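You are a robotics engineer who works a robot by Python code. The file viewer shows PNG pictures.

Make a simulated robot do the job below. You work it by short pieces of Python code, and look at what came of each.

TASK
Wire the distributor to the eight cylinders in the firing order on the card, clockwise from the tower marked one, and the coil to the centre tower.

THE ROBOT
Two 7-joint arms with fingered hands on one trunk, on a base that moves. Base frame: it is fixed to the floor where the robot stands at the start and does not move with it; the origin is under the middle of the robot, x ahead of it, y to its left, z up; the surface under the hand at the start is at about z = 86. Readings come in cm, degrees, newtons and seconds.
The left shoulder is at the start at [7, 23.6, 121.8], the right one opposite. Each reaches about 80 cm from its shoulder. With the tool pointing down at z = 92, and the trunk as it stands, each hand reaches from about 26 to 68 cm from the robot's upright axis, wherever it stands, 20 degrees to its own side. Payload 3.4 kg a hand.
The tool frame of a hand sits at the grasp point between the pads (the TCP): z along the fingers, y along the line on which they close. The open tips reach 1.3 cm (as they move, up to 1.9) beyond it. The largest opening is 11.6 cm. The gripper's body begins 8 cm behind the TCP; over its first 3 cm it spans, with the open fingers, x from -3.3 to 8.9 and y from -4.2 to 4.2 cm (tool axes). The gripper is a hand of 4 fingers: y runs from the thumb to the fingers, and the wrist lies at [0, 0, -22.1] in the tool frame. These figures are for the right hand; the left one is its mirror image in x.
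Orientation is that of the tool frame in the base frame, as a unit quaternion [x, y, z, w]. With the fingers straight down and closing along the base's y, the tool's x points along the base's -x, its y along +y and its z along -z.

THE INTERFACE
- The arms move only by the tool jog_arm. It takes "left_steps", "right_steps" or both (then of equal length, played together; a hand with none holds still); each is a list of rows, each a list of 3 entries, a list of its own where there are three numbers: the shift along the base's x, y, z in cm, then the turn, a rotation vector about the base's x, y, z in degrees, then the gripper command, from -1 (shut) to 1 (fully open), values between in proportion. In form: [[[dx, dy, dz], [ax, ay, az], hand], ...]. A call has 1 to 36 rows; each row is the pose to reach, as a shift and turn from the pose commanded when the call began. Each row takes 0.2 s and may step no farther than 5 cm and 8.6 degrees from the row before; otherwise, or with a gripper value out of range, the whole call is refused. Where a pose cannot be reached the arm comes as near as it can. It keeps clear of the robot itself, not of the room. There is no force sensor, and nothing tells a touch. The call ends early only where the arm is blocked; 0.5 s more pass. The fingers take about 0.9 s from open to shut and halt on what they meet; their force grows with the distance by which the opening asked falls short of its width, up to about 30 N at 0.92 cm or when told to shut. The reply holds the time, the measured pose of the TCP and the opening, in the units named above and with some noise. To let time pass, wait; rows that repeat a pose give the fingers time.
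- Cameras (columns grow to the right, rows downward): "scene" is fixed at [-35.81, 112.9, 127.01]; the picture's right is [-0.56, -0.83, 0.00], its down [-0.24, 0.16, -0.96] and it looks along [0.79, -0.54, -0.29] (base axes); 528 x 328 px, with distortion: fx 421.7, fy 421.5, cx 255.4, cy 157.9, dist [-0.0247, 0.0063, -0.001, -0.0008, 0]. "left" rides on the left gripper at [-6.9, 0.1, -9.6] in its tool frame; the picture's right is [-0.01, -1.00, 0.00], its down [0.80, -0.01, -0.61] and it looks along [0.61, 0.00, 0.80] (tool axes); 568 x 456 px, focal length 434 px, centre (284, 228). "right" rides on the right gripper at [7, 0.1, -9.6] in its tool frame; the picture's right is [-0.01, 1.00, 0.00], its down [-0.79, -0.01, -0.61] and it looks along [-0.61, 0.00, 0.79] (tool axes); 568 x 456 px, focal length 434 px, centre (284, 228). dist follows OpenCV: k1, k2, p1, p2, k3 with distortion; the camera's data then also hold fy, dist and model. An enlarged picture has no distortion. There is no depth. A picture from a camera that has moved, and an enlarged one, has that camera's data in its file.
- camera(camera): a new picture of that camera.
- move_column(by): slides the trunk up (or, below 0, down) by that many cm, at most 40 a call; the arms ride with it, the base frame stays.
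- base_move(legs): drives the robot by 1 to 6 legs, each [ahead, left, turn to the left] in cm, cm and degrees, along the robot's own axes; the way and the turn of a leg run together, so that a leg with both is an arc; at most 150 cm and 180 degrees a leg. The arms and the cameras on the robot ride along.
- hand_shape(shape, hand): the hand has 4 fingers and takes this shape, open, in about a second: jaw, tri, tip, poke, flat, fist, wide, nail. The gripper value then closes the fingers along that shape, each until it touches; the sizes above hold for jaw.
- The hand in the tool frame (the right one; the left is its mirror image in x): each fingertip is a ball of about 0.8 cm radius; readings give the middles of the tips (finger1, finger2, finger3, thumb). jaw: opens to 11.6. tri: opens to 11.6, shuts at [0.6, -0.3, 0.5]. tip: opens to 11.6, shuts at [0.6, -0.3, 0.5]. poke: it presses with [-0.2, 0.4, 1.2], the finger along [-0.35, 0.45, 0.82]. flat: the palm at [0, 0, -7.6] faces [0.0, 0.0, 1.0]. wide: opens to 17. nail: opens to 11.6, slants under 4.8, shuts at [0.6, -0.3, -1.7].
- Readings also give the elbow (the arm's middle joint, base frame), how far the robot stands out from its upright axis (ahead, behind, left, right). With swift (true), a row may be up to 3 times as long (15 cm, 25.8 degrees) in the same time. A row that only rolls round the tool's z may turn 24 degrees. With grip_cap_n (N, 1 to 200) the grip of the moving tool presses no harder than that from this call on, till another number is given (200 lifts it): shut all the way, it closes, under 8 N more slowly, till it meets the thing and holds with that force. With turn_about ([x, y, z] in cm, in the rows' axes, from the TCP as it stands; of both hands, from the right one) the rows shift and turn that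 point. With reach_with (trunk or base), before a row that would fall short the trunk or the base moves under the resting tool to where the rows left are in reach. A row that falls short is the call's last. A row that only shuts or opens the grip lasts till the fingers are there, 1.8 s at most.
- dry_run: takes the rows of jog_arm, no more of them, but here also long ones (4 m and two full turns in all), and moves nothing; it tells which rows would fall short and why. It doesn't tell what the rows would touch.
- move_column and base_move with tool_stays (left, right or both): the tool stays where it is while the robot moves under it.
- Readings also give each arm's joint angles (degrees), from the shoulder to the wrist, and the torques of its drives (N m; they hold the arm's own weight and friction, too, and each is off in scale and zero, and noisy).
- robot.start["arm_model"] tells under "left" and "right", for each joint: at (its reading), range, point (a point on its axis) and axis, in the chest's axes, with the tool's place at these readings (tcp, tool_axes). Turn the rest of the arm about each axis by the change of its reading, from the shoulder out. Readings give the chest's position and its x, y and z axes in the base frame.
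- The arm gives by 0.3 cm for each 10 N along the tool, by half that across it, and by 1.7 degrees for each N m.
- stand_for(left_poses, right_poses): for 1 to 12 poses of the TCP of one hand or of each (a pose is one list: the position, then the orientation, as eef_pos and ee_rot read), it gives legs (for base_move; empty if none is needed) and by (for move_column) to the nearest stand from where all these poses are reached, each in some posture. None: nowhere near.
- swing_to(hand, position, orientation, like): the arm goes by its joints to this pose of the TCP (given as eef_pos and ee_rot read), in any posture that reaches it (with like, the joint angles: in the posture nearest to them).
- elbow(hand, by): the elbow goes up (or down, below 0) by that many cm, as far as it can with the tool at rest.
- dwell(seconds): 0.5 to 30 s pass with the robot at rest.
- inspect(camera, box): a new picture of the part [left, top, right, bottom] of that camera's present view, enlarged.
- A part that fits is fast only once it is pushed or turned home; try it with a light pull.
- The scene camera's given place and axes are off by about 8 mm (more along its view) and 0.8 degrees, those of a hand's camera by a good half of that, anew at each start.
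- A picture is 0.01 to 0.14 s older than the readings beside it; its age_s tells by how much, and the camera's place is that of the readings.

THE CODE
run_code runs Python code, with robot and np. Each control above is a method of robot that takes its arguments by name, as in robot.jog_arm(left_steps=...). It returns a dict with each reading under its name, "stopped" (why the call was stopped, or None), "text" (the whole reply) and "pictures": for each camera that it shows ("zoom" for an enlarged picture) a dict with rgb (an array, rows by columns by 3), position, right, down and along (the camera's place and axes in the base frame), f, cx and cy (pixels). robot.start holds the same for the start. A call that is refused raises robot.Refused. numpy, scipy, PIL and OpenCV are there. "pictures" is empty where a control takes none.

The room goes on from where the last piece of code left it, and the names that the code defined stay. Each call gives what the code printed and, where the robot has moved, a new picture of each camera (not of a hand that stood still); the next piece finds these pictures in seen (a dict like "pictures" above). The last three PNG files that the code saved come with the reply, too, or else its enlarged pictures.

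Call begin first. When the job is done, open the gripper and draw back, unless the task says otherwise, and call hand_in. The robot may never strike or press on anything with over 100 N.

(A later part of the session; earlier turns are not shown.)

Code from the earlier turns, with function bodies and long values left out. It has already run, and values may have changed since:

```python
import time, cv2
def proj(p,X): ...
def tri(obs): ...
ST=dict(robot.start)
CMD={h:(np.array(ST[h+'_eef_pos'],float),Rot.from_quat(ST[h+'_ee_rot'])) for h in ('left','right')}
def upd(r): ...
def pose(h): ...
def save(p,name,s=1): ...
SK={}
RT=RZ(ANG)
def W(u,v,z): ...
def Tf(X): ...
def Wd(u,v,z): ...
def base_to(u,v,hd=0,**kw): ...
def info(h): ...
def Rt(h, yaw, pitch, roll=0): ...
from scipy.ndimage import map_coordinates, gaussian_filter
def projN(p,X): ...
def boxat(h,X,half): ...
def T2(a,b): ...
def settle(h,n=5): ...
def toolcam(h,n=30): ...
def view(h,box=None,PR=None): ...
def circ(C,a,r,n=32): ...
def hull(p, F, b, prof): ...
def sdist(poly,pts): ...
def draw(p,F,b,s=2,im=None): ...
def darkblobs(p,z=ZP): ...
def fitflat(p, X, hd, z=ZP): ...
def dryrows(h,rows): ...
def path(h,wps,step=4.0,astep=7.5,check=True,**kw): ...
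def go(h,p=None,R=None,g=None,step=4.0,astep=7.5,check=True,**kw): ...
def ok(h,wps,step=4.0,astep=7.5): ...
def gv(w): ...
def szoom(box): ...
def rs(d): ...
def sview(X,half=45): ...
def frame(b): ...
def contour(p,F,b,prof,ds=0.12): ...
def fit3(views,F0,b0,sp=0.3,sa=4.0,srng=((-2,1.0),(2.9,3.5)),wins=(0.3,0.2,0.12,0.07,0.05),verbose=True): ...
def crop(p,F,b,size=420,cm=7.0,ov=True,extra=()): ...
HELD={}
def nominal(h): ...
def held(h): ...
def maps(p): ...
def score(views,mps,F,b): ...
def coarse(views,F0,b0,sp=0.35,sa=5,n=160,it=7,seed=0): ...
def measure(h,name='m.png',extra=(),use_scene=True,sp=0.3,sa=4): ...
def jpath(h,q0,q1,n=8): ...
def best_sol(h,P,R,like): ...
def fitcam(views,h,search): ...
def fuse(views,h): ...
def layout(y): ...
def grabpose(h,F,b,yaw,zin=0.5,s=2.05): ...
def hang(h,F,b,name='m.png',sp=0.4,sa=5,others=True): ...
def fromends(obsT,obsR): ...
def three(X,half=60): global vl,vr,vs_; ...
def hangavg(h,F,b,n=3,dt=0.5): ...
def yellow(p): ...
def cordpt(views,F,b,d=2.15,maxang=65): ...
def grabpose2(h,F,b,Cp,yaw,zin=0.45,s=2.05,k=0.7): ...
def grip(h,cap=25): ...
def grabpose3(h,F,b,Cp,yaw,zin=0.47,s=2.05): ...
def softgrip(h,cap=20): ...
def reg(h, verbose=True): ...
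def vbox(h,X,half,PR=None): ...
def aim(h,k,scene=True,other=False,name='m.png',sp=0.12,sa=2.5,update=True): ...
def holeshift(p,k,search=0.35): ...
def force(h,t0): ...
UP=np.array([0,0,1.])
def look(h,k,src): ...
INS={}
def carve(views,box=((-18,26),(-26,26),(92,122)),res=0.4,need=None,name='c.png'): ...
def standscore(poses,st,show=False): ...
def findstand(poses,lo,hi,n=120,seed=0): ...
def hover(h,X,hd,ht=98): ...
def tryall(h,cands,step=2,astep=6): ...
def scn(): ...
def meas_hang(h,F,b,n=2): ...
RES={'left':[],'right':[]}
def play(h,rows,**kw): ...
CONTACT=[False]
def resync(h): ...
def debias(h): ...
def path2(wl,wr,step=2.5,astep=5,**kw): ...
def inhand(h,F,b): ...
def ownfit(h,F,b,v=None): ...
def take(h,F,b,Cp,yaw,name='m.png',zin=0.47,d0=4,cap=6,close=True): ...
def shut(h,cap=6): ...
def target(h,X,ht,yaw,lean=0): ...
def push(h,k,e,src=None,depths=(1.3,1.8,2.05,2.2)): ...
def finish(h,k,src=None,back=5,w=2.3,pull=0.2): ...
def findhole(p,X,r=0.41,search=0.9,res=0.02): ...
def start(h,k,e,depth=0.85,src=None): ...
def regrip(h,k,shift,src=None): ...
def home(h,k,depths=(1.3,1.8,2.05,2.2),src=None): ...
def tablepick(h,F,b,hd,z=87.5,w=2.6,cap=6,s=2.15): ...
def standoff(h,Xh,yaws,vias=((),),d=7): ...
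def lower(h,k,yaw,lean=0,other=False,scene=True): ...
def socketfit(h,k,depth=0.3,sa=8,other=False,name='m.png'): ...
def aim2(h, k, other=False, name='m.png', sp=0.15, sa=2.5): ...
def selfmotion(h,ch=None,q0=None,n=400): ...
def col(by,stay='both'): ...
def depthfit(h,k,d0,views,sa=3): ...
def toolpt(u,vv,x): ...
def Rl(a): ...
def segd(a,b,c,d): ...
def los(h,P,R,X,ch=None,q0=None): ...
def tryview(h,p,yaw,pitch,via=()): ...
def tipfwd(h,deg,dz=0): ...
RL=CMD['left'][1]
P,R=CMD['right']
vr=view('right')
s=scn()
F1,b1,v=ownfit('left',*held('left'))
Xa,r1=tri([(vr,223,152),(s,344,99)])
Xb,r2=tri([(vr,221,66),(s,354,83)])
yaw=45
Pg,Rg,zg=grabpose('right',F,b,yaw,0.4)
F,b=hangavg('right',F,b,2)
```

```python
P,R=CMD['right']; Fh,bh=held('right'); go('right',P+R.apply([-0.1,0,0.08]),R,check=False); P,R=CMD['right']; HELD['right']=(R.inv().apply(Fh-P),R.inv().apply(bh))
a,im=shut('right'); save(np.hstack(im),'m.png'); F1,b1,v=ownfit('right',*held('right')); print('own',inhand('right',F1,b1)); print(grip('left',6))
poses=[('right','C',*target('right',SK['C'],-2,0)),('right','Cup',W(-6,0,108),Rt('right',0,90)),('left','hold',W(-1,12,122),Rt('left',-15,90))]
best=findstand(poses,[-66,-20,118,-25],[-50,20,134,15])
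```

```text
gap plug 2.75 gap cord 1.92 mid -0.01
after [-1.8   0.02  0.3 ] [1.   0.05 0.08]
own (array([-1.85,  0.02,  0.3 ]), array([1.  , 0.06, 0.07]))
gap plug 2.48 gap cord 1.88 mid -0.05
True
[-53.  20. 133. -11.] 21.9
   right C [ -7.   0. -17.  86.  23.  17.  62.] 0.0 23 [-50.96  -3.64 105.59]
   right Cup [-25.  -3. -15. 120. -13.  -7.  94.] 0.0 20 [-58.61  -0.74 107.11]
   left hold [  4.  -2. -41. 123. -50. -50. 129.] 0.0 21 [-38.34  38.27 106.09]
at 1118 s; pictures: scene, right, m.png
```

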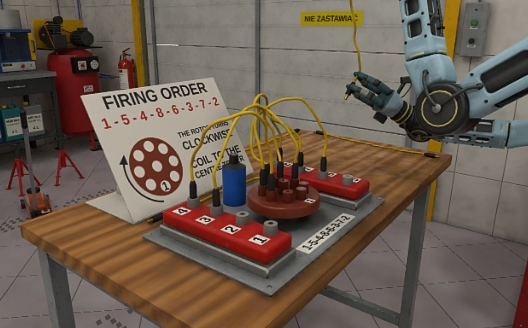

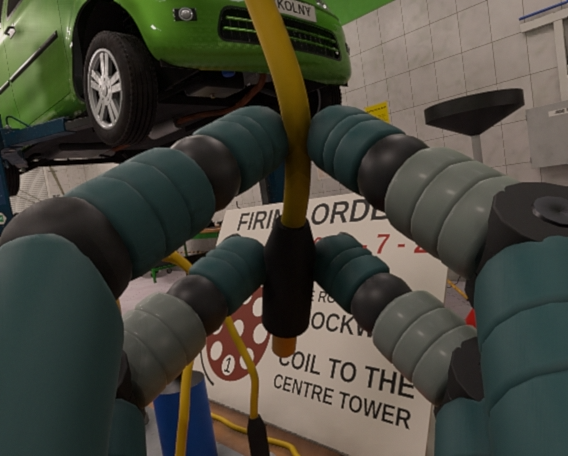

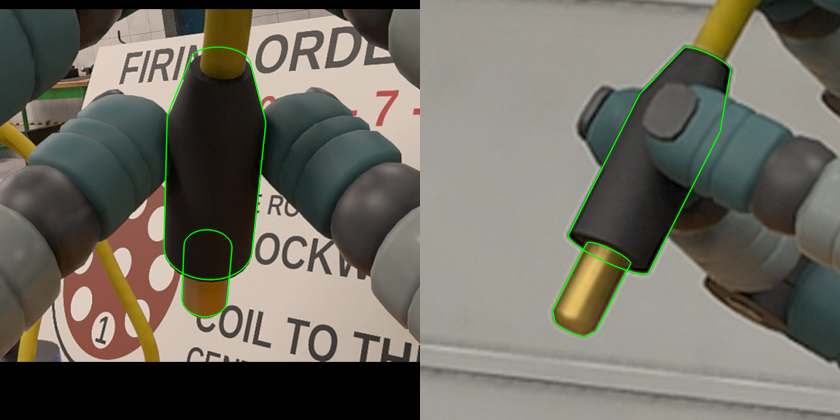

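```python
def RH(h,yaw):  # hand orientation with the held plug upright
    return target(h,SK['C'],0,yaw,0)[1]
wl=[(W(2,-17,134),RH('left',-8)),(W(0,-12,128),RH('left',0))]
wr=[(W(-1,-33,116),Rt('right',35,105)),(W(-6,-29,118),Rt('right',15,91))]
path2(wl,wr,step=1.0,astep=2.5); print(grip('left',6),grip('right',6)); info('left'); info('right')
base_to(-58,5,-10); info('left'); info('right'); print(grip('left',6),grip('right',6))
```

```text
gap plug 2.48 gap cord 1.88 mid -0.05
gap plug 2.65 gap cord 1.87 mid 0.04
True True
left tcp [  0.09 -12.07 127.93] x [-0.06  0.01 -1.  ] z [ 1.   -0.   -0.06] open 0.23 J [16.0, 5.9, -9.1, 134.5, -7.4, -63.9, 100.9] elb [-39.61  -6.24 104.98] chest z 130.22
right tcp [ -5.93 -29.09 118.02] x [-0.02 -0.01  1.  ] z [0.96 0.26 0.02] open 0.0 J [21.0, 14.9, -57.0, 121.9, 137.3, 57.8, -32.9] elb [-38.96 -60.68 105.5 ] chest z 130.22
base [-58.3    4.49] -9.5
left tcp [  0.86  15.27 127.98] x [-0.05  0.02 -1.  ] z [ 0.98 -0.17 -0.06] open 0.23 J [16.1, 5.9, -9.1, 134.6, -7.5, -64.0, 100.9] elb [-37.02  27.07 105.11] chest z 130.17
right tcp [ -7.73  -0.54 118.02] x [-0.02 -0.    1.  ] z [0.99 0.1  0.02] open 0.0 J [21.0, 14.9, -57.1, 121.9, 137.3, 57.9, -32.9] elb [-45.51 -26.19 105.62] chest z 130.17
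gap plug 2.48 gap cord 1.88 mid -0.05
gap plug 2.65 gap cord 1.87 mid 0.04
True True
at 1129 s; pictures: scene, right, left
```

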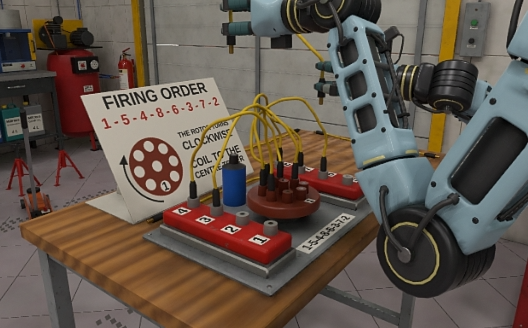

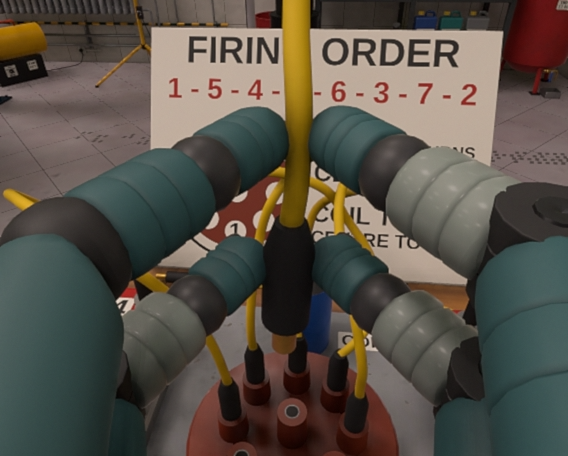

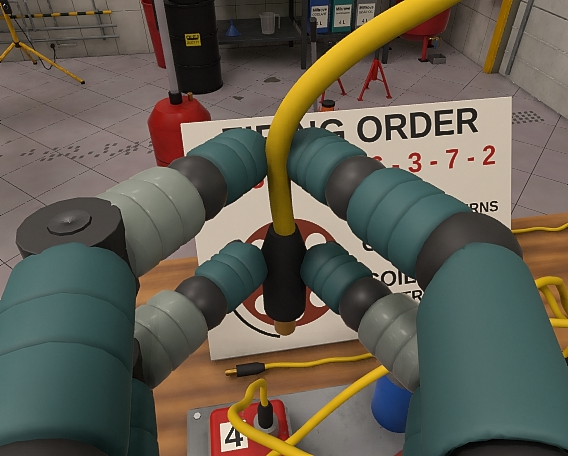

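```python
Pt,Rtg=target('right',SK['C'],3,0,2); print(Tf(Pt),RT.inv().apply(Rtg.apply([0,0,1])))
wr=[(Pt+Wd(-6,0,3),Rtg),(Pt,Rtg)]; print(ok('right',wr+[(Pt-[0,0,5.4],Rtg)],step=2))
```

```text
[  0.34   0.09 103.93] [1.   0.   0.05]
(True, 'every row is in reach')
at 1129 s; pictures: scene
```

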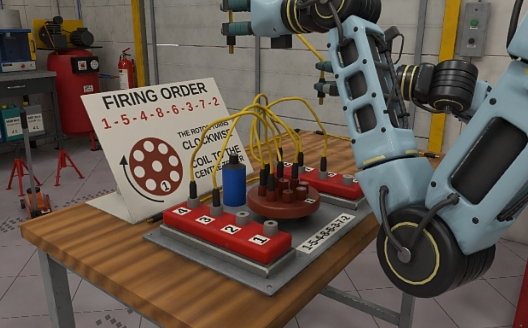

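```python
wl=[(W(0,14,124),RH('left',-7)),(W(0,13,122),RH('left',-5))]
path2(wl,wr,step=1.0,astep=2.5); print(grip('left',6),grip('right',6)); e,F,b=aim('right','C',sp=0.2,sa=4); info('right')
```

```text
gap plug 2.48 gap cord 1.88 mid -0.05
gap plug 2.65 gap cord 1.87 mid 0.04
True True
right reg ['C'] [ 0.12 -0.17  0.05] [-0.02 -0.02 -0.  ] res 0.1
right C score 7.2 tip-hole [ 0.34 -0.18  2.93] tilt [-0.11  0.29] inhand [-1.88  0.18  0.51]
right tcp [  0.52  -0.14 103.92] x [-0.05  0.06  1.  ] z [1.   0.   0.05] open 0.0 J [23.9, 4.9, -60.1, 81.4, 109.0, 47.5, -0.3] elb [-43.24 -21.73 105.59] chest z 130.21
at 1134 s; pictures: scene, right, left, m.png
```

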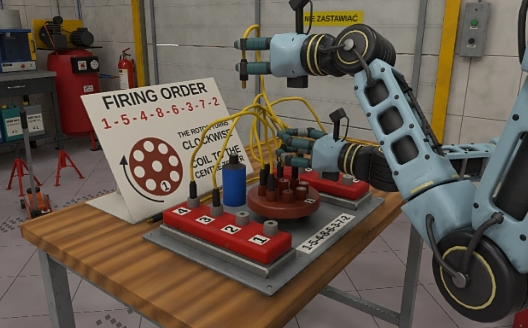

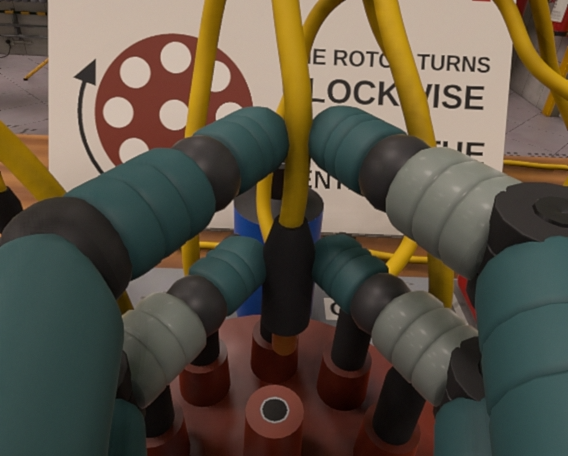

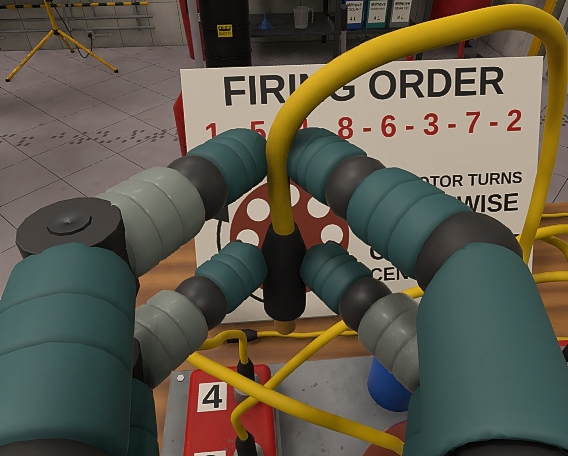

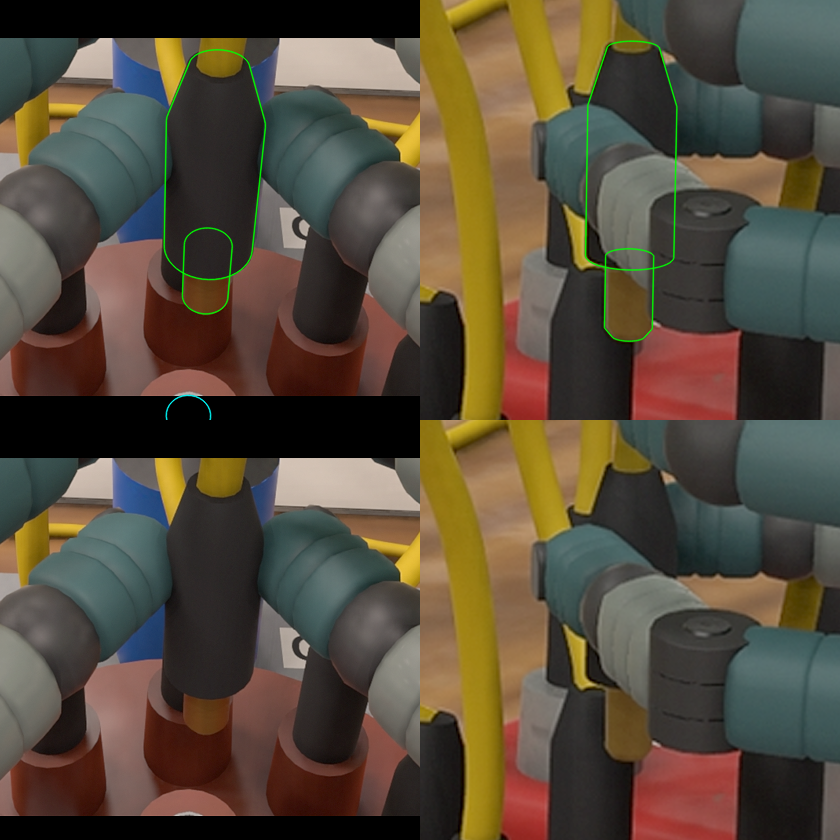

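```python
go('left',W(0,13,121),step=1); e,F,b=lower('right','C',0,2); info('right')
```

```text
right reg ['C'] [ 0.15 -0.15  0.06] [-0.01 -0.02 -0.  ] res 0.1
right C score 6.5 tip-hole [ 0.07 -0.01  1.26] tilt [1.82 0.24] inhand [-1.92  0.17  0.58]
right reg: none
right C score 5.7 tip-hole [-0.13  0.14  0.46] tilt [1.66 0.42] inhand [-1.8   0.    0.42]
right tcp [  0.26   0.02 101.4 ] x [-0.01  0.04  1.  ] z [1.   0.   0.01] open 0.0 J [23.0, 4.0, -60.2, 78.2, 108.1, 46.9, 2.5] elb [-43.67 -21.39 105.54] chest z 130.21
at 1141 s; pictures: scene, right, left, m.png
```

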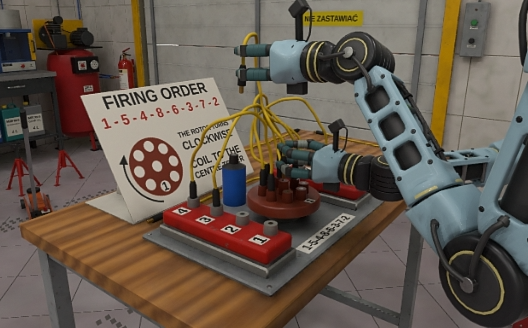

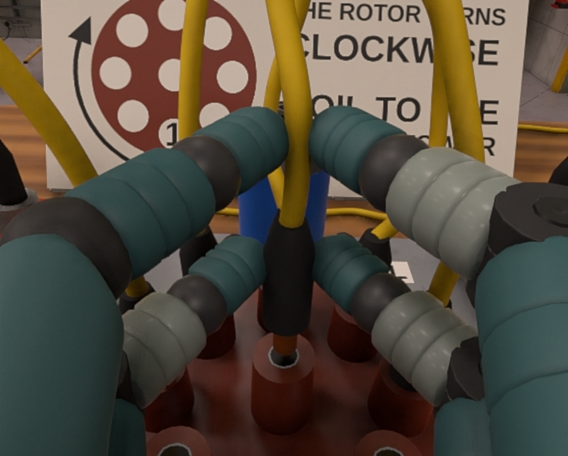

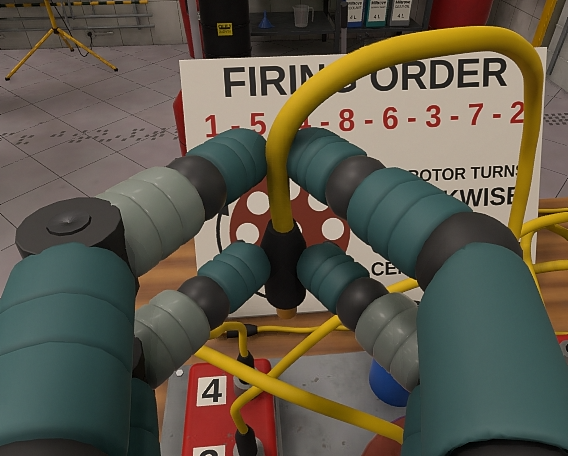

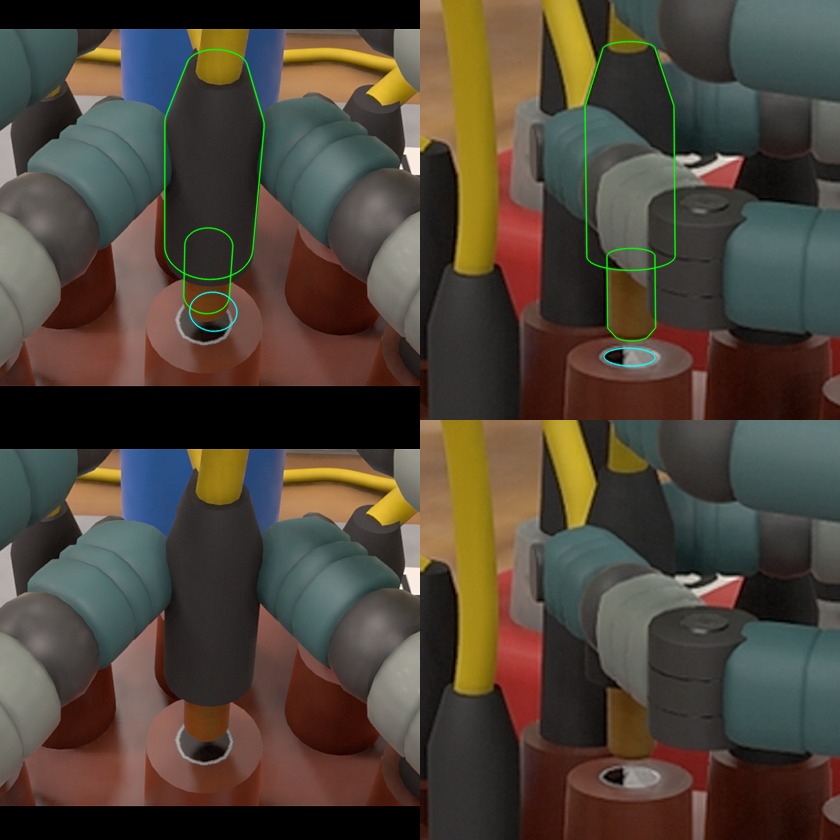

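```python
push('right','C',np.array([-0.01,-0.02,0.40])); print(np.array(ST['left_fingertips']))
```

```text
0.45 [ 0.07 -0.24 -0.05] [1.4 0.3 2.8]
1.3 [ 0.03 -0.17  0.29] [ 3.2  1.  10.2]
1.8 [ 0.06 -0.16  0.65] [ 5.5  1.5 16.3]
2.05 [-0.01 -0.16  0.55] [ 2.5  0.6 13.7]
2.2 [-0.07 -0.16  0.67] [ 3.2  0.4 17.7]
[[-1.87  1.12  0.66]
 [ 1.83  1.1   0.42]
 [ 2.02 -1.29  0.28]
 [-1.9  -0.76  0.63]]
at 1145 s; pictures: scene, right, m.png
```

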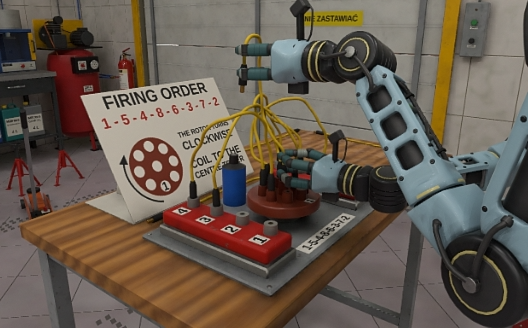

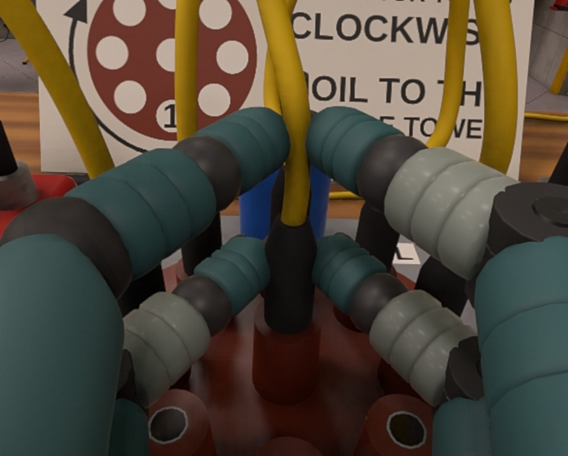

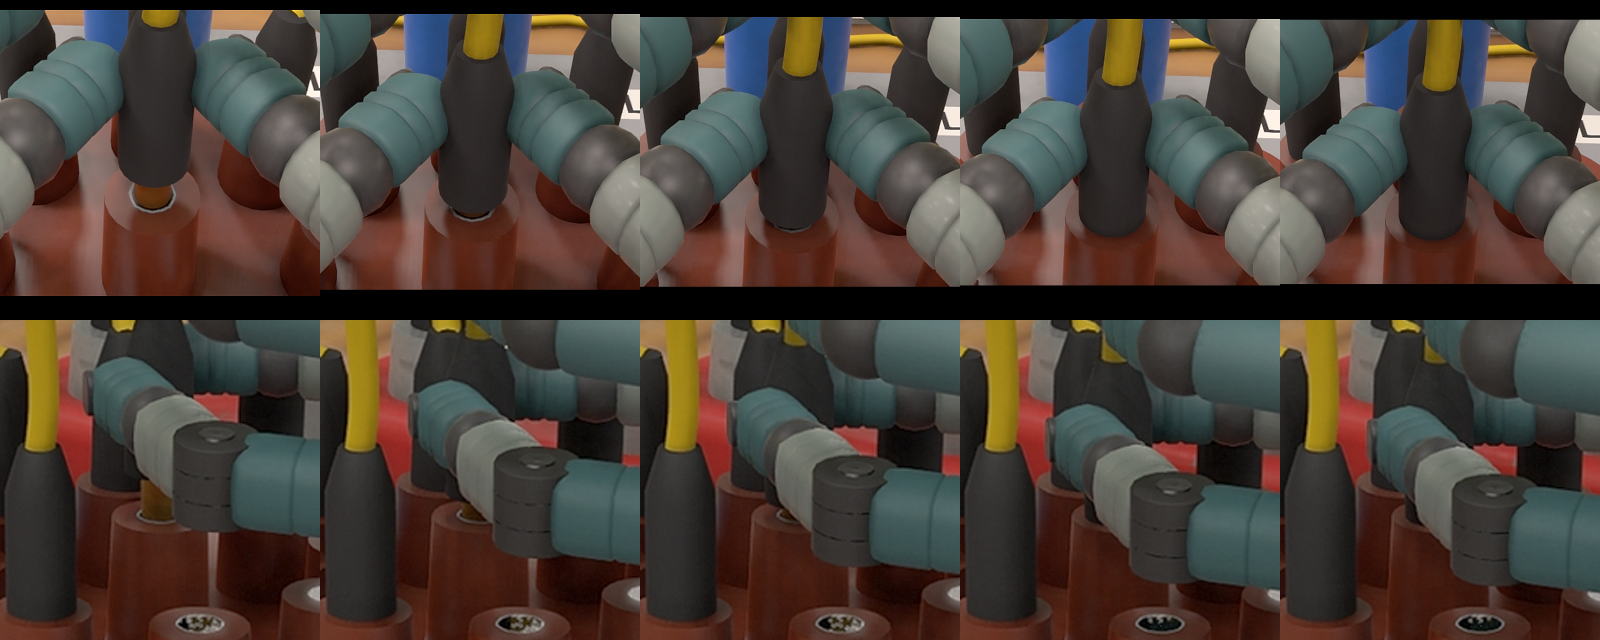

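```python
finish('right','C',back=7,w=2.1)
F,b=held('left'); vs=[vbox('left',F+0.8*b,120),sview(F+0.5*b,44)]
F,b,sc=coarse(vs,F,b,0.4,8); F,b=fit3(vs,F,b,wins=(0.1,0.07,0.05),verbose=False); print(inhand('left',F,b)); P,R=CMD['left']; HELD['left']=(R.inv().apply(F-P),R.inv().apply(b))
save(np.hstack([crop(v,F,b,cm=12) for v in vs]),'m.png'); grip('left',6); info('right')
```

```text
relaxed [0.2 0.7 5.9]
pull [-0.05 -0.25 -0.2 ] [-1.   0.8 -1.9]
(array([ 1.78, -0.09,  1.06]), array([-0.98,  0.04, -0.2 ]))
gap plug 2.34 gap cord 1.88 mid -0.07
right tcp [ -6.84   0.08 100.03] x [-0.    0.04  1.  ] z [1. 0. 0.] open 2.09 J [13.6, 10.2, -63.2, 90.4, 104.3, 52.0, 0.7] elb [-48.22 -23.53 103.86] chest z 130.33
at 1151 s; pictures: scene, right, f.png, m.png
```

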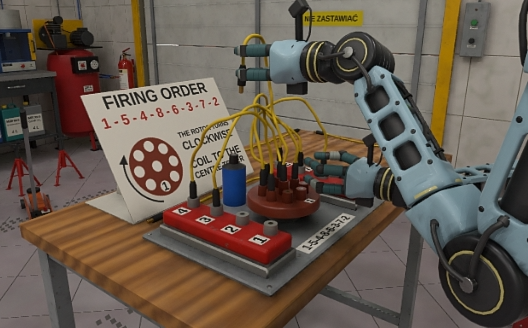

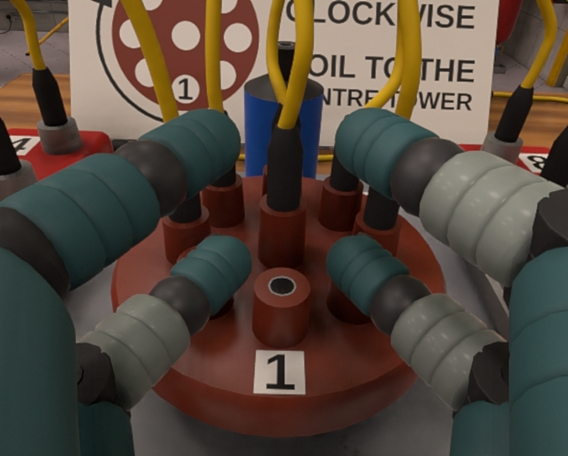

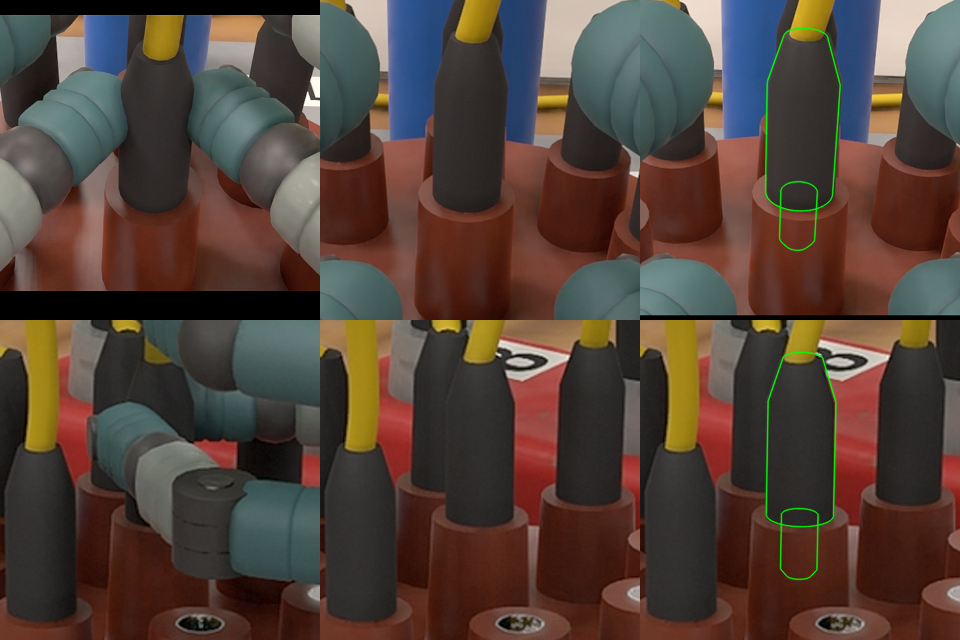

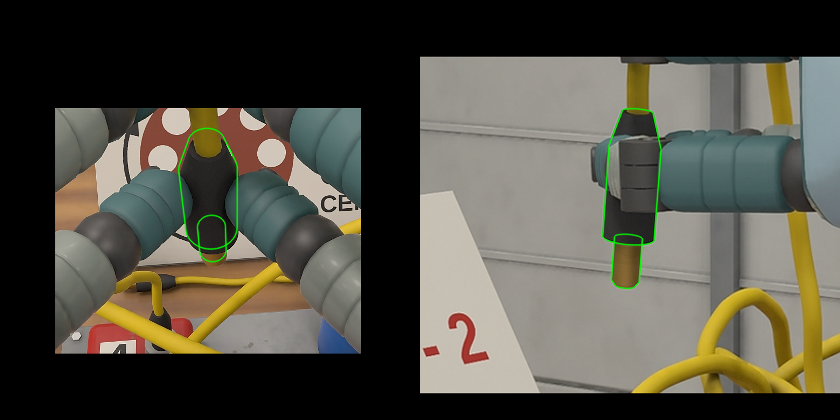

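```python
w=tryall('right',[[(W(-11,-2,103),Rt('right',10,90)),(W(-13,-3,104),Rt('right',62,90),1)],[(W(-11,-2,103),Rt('right',10,90)),(W(-12,-3,104),Rt('right',50,90),1)]],step=2); path('right',w,step=2); info('right')
Pt,Rtg=target('left',SK['c1'],3,-12,0); print(Tf(Pt),RT.inv().apply(Rtg.apply([0,0,1])))
wl=[(W(-4,14.5,118),RH('left',-10)),(Pt+Wd(0,0,5),Rtg),(Pt,Rtg)]; print(ok('left',wl+[(Pt-[0,0,4],Rtg)],step=2))
```

```text
0 every row is in reach
right tcp [-12.86  -3.41 104.02] x [ 0. -0.  1.] z [0.47 0.88 0.  ] open 11.56 J [60.8, 49.4, -102.5, 100.4, 40.1, 30.9, 108.8] elb [-41.83 -41.04 119.96] chest z 130.13
[ -7.75  15.44 102.3 ] [ 0.96 -0.2  -0.2 ]
(True, 'every row is in reach')
at 1154 s; pictures: scene, right
```

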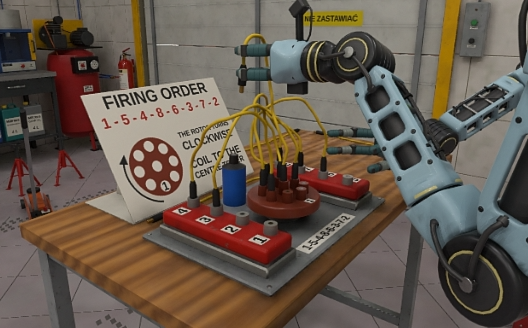

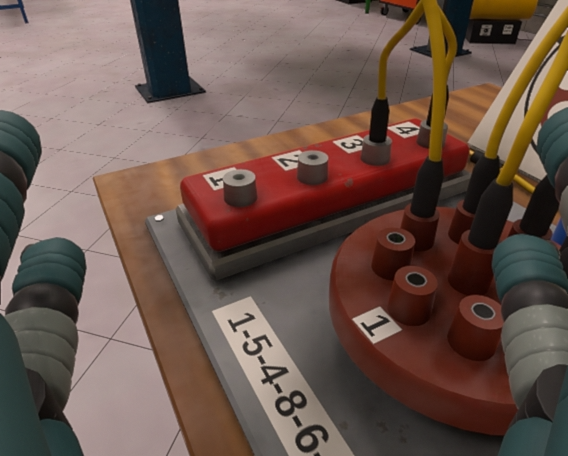

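```python
path('left',wl,step=0.8,astep=2); a=grip('left',6); print(np.array(ST['left_fingertips'])); e,F,b=aim('left','c1',other=True,scene=False,sp=0.35,sa=7)
```

```text
gap plug 1.79 gap cord 1.89 mid 0.02
[[-1.88  1.18  0.71]
 [ 1.86  0.91  0.28]
 [ 1.84 -0.88  0.28]
 [-1.84 -0.71  0.59]]
left reg ['SW', 'c1'] [ 0.19 -0.06 -0.03] [ 0.04  0.   -0.03] res 0.4
right reg ['c1'] [ 0.17 -0.11 -0.1 ] [-0.06 -0.03 -0.06] res 0.3
left c1 score 6.5 tip-hole [ 1.2  -0.28  2.8 ] tilt [-8.21  1.7 ] inhand [ 1.87 -0.12  1.83]
at 1161 s; pictures: scene, right, left, m.png
```

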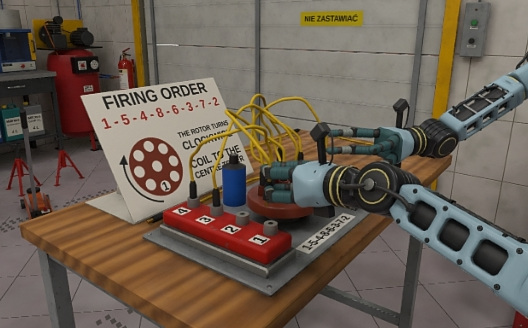

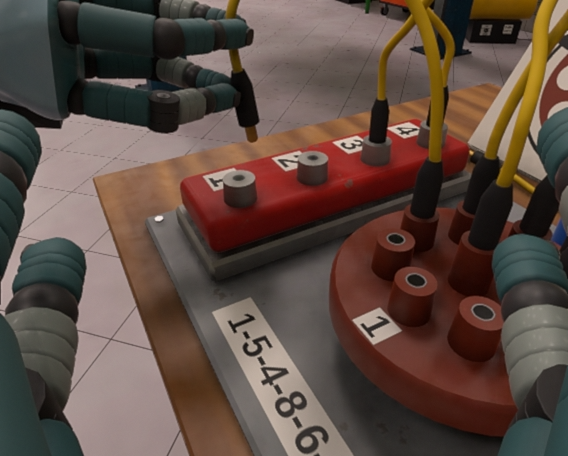

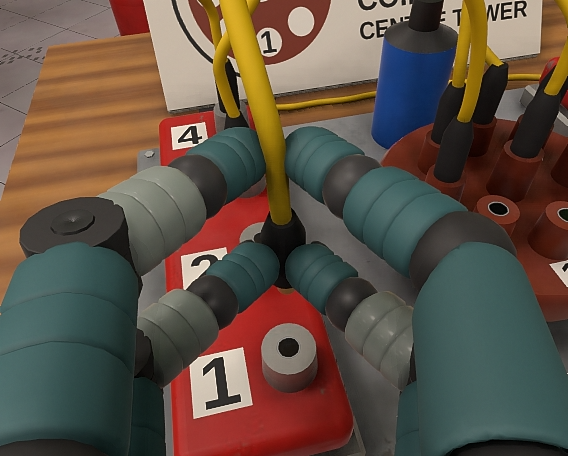

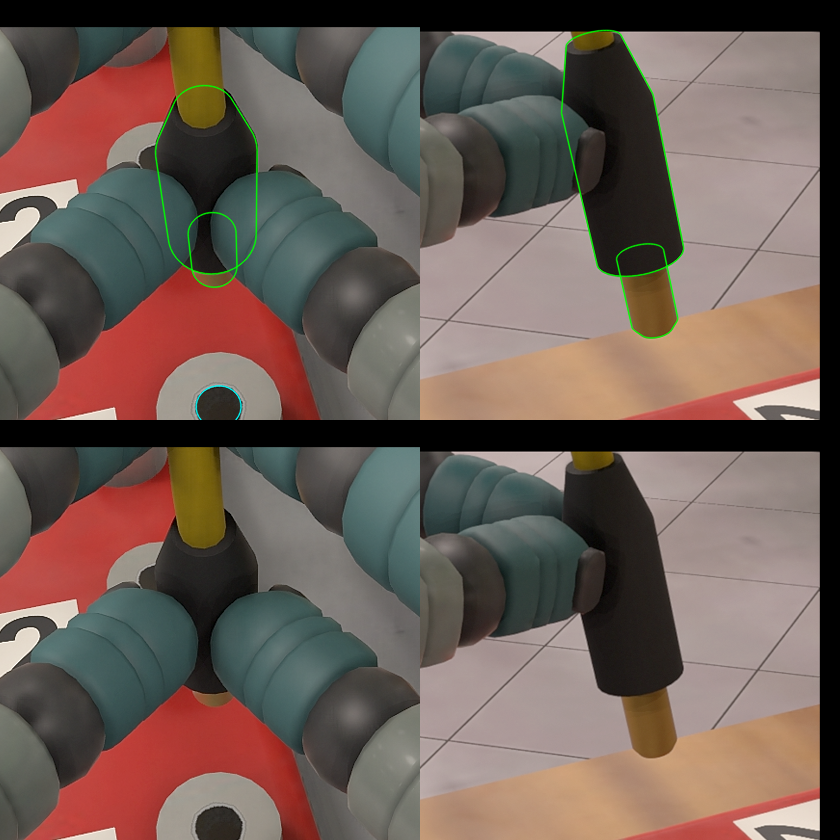

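```python
path('left',[target('left',SK['c1'],2.2,-12,0)],step=0.8,astep=2); aim('left','c1',other=True,scene=False,sp=0.2,sa=4)
e,F,b=lower('left','c1',-12,0,other=True,scene=False); print(np.array(ST['left_fingertips']))
```

```text
left reg ['SW', 'c1', 'c2'] [ 0.13 -0.02 -0.07] [ 0.04 -0.01 -0.01] res 1.0
right reg ['SE', 'c1'] [ 0.1  -0.33 -0.02] [ 0.01  0.   -0.1 ] res 0.3
left c1 score 6.4 tip-hole [-0.11  0.04  2.24] tilt [0.81 0.11] inhand [ 1.86 -0.09  1.75]
left reg ['SW', 'c1', 'c2'] [ 0.16 -0.04  0.04] [-0.02 -0.04  0.03] res 0.6
right reg ['SE', 'c1'] [ 0.09 -0.34 -0.01] [ 0.   -0.01 -0.08] res 0.2
left c1 score 6.5 tip-hole [ 0.14 -0.07  1.39] tilt [-0.97  0.52] inhand [ 1.75 -0.11  1.8 ]
left reg ['SW'] [ 0.15 -0.    0.08] [-0.01 -0.03  0.04] res 0.2
right reg ['SE', 'S'] [ 0.09 -0.34 -0.01] [-0.03 -0.02 -0.04] res 0.2
left c1 score 6.5 tip-hole [-0.05  0.03  0.21] tilt [0.76 0.72] inhand [ 1.89 -0.05  1.83]
[[-1.91  1.14  0.61]
 [ 1.92  0.71  0.28]
 [ 1.92 -0.81  0.18]
 [-1.84 -0.71  0.59]]
at 1165 s; pictures: scene, left, m.png
```

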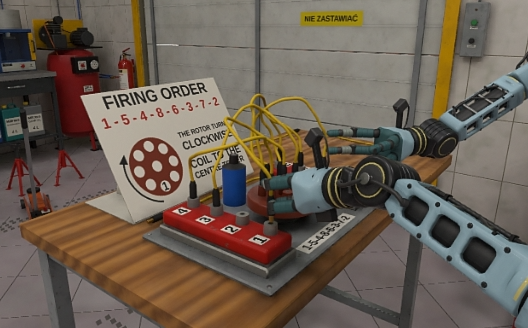

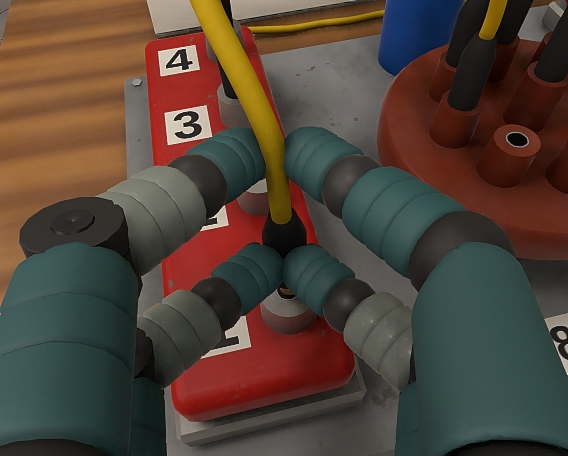

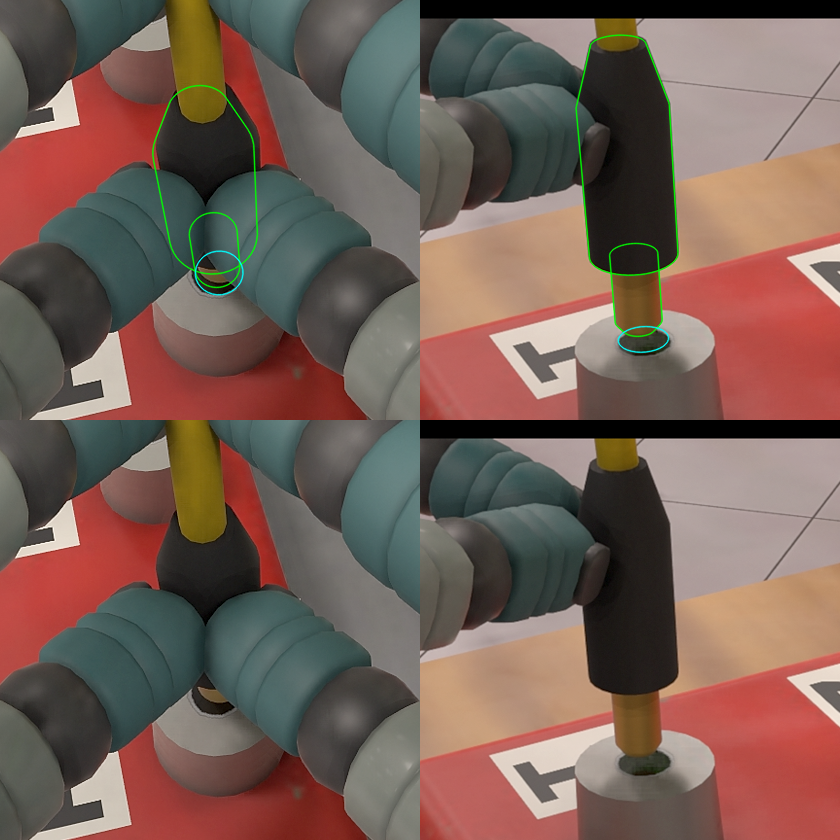

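```python
e=np.array([-0.09,0.03,0.24]); ims=start('left','c1',e,0.9,src=('left','right'))
F,b,im=depthfit('left','c1',0.75,('left','right')); save(np.hstack(ims+[im]),'m.png')
```

```text
0.45 [ 0.22 -0.08 -0.01] [ 2.2 -1.3 -0.2]
0.9 [ 0.01 -0.    0.26] [ 0.9 -0.6  4.9]
depth 0.72 xy [0.3  0.59] tilt [ -3.96 -12.23] inhand [1.73 0.08 1.82]
at 1168 s; pictures: scene, right, left, m.png
```

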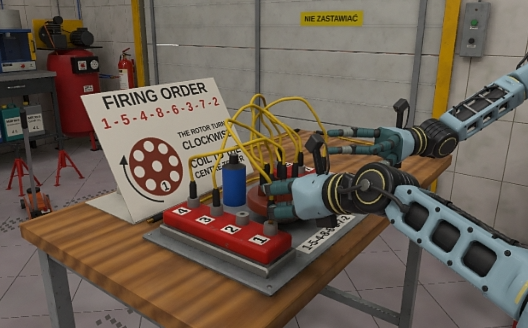

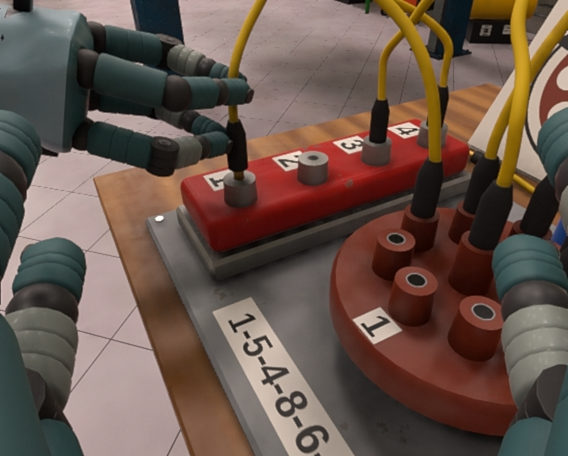

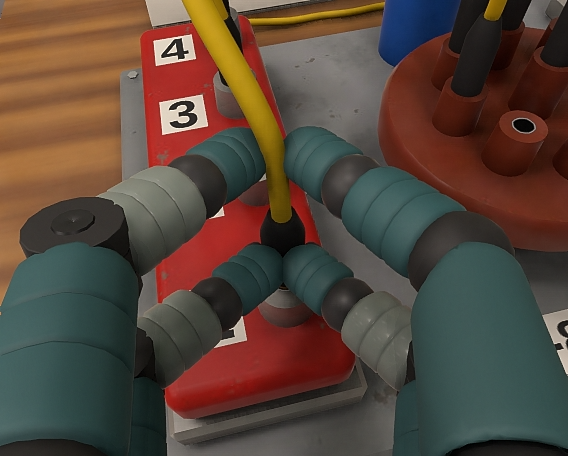

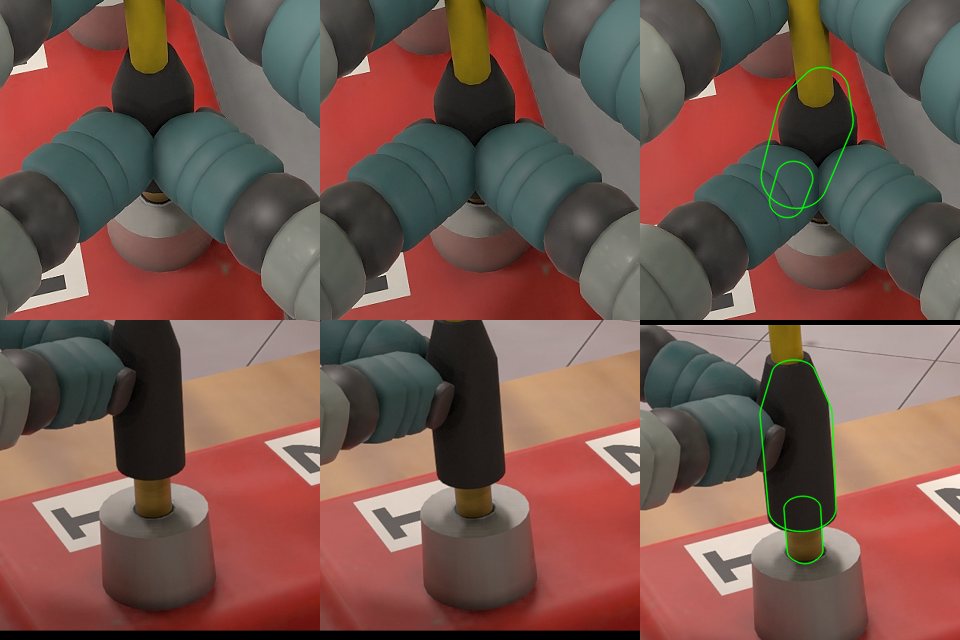

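```python
P0,R0=INS['left']; P0=P0+Wd(0.15,-0.02,0); INS['left']=(P0,R0); ims=[]
for dz,dv in ((0.8,0),(1.05,0.0),(1.2,0)):
    go('left',P0+Wd(0,dv,-dz),R0,check=False); print(dz,force('left',INS['leftt0']).round(1),RT.inv().apply(pose('left')[0]-CMD['left'][0])); ims.append(np.vstack([look('left','c1',s_) for s_ in ('left','right')]))
save(np.hstack(ims),'m.png'); print(np.array(ST['left_fingertips']))
```

```text
0.8 [ 2.4 -0.8  2.3] [ 0.14 -0.18  0.17]
1.05 [ 1.2 -1.3  3. ] [ 0.12 -0.23  0.18]
1.2 [ 2.5 -1.2  4.8] [ 0.1  -0.07  0.23]
[[-1.96  1.13  0.76]
 [ 1.92  0.65  0.19]
 [ 1.94 -0.7   0.32]
 [-1.84 -0.71  0.59]]
at 1170 s; pictures: scene, right, m.png
```

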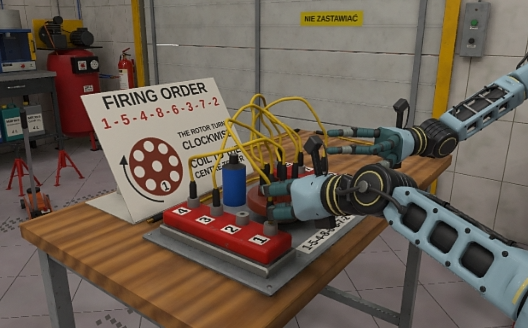

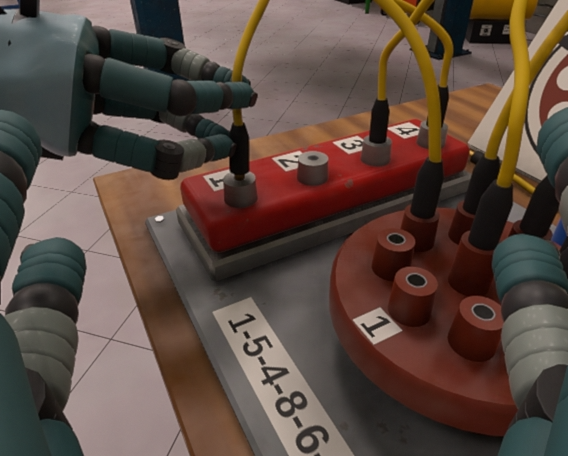

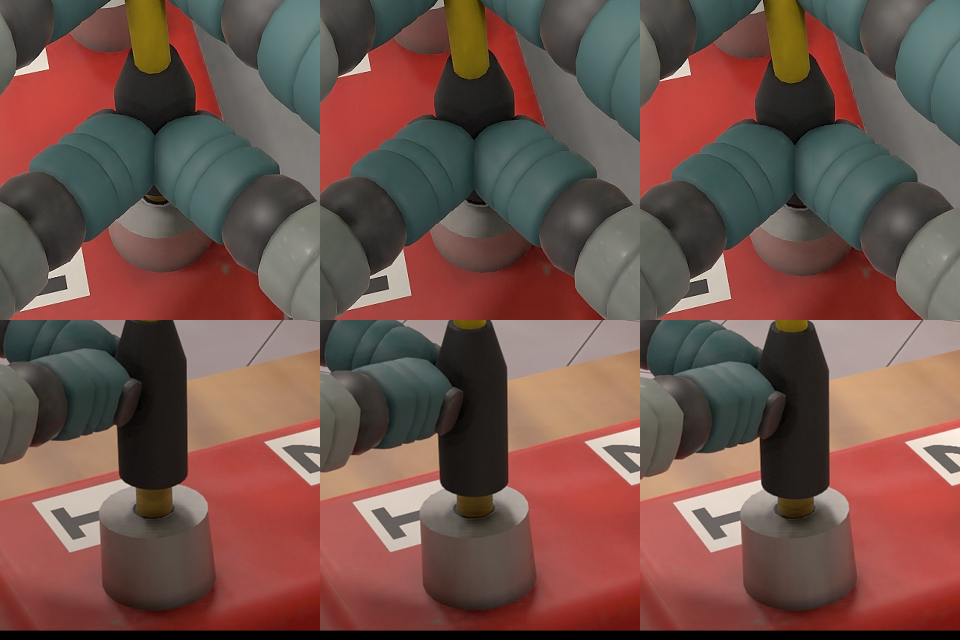

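```python
go('left',CMD['left'][0]+[0,0,0.15],check=False); go('left',g=gv(3.0)); CONTACT[0]=False
a1=np.vstack([look('left','c1',s_) for s_ in ('left','right')])
bias=RT.apply([0.15,-0.05,0.03]); Fs=SK['c1']+UP*(1.4-0.75)
Pg,Rg,zg=grabpose('left',Fs,UP.copy(),-42,zin=1.2); Pg=Pg-bias
path('left',[(Pg,Rg)],step=0.5,astep=3)
F,b,im=depthfit('left','c1',0.75,('left','right')); Cp,q=cordpt([view('left',None,reg('left')),vbox('right',F+4*b,70,reg('right'))],F,b,d=2.25); print('cord off',CMD['left'][1].inv().apply(Cp-F-5.85*b),q)
save(np.hstack([a1,im]),'m.png'); info('left')
```

```text
depth 0.8 xy [-0.07  0.  ] tilt [-4.62  2.17] inhand [ 1.92 -0.03  1.11]
left reg ['SE', 'S', 'c2'] [ 0.18 -0.05 -0.03] [-0.05 -0.01  0.16] res 0.4
right reg ['SE', 'S', 'SW', 'c2'] [ 0.12 -0.27 -0.03] [ 0.   -0.02 -0.07] res 0.3
cord off [ 0.03 -0.29 -0.05] 0.25914014258934304
left tcp [-7.9  16.07 98.46] x [-0.  0. -1.] z [ 0.74 -0.67 -0.  ] open 3.01 J [-20.8, 40.9, -14.6, 106.0, -0.4, 19.1, 120.5] elb [-49.63  44.94 109.46] chest z 130.32
at 1175 s; pictures: scene, right, left, m.png
```

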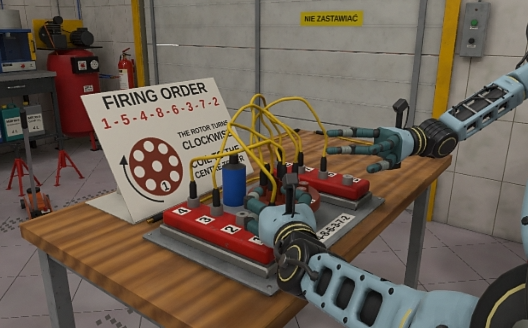

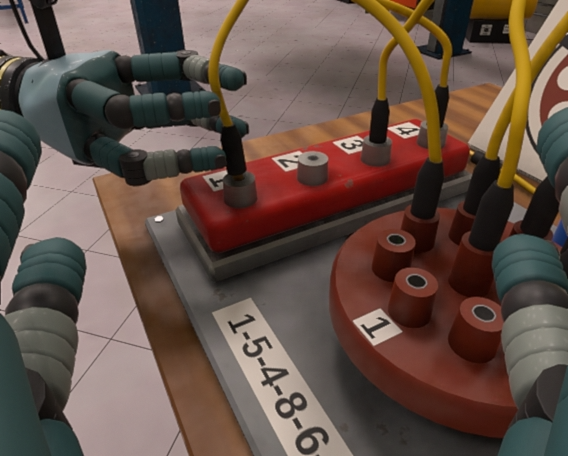

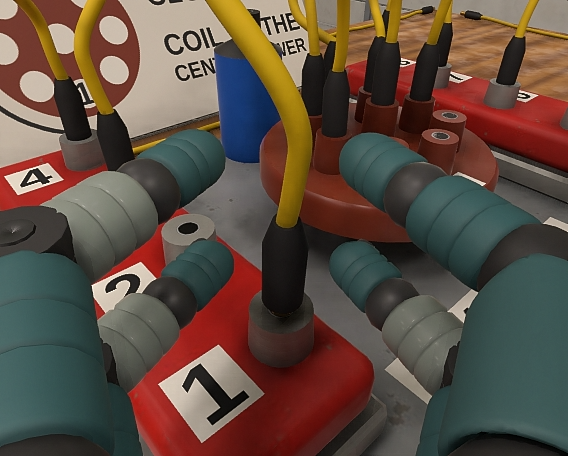

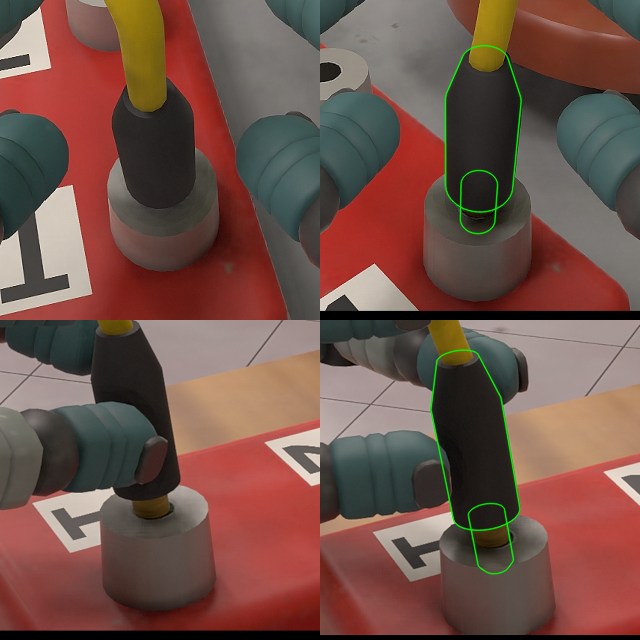

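```python
def cordline(views,F,b,ds=(0.6,1.2,1.8,2.4,3.0)):
    dts=[cv2.distanceTransform(yellow(p).astype(np.uint8),cv2.DIST_L2,5)/(p['f']/((F-p['position'])@p['along'])) for p in views]
    rs=np.random.RandomState(0); D=rs.randn(40000,3); D/=np.linalg.norm(D,axis=1)[:,None]; X=F+3.6*b; d0=b; out=[]; prev=0
    for d in ds:
        DD=D[D@d0>np.cos(np.radians(40))]; C=X+DD*(d-prev); sc=[]
        for p,dt in zip(views,dts):
            uv=projN(p,C); sc.append(map_coordinates(dt,[uv[:,1],uv[:,0]],order=1,mode='constant'))
        sc=np.array(sc); t=sc.sum(0)+0.15*(DD@d0); i=t.argmax(); X=C[i]; d0=DD[i]; prev=d; out.append((X,sc[:,i]))
    return out
va=vbox('left',F+4*b,140,reg('left',False)); vb=vbox('right',F+4*b,70,reg('right',False)); CL=cordline([va,vb],F,b)
ims=[]
for p in (va,vb):
    im=p['rgb'].copy()
    for X,_ in CL: cv2.circle(im,tuple(int(x) for x in proj(p,X)),3,(255,0,0),-1)
    ims.append(draw(p,F,b,1,im))
R=CMD['left'][1]
for X,sc in CL: print(R.inv().apply(X-F).round(2),sc.round(2))
print(R.inv().apply(b)); save(np.hstack(ims),'m.png')
```

```text
[-4.16 -0.19 -0.45] [0.38 0.31]
[-4.75 -0.28 -0.44] [0.39 0.19]
[-5.34 -0.36 -0.48] [0.4  0.13]
[-5.92 -0.42 -0.64] [0.42 0.21]
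[-6.49 -0.42 -0.84] [0.44 0.34]
[-1.   -0.03 -0.09]
at 1175 s; pictures: m.png
```

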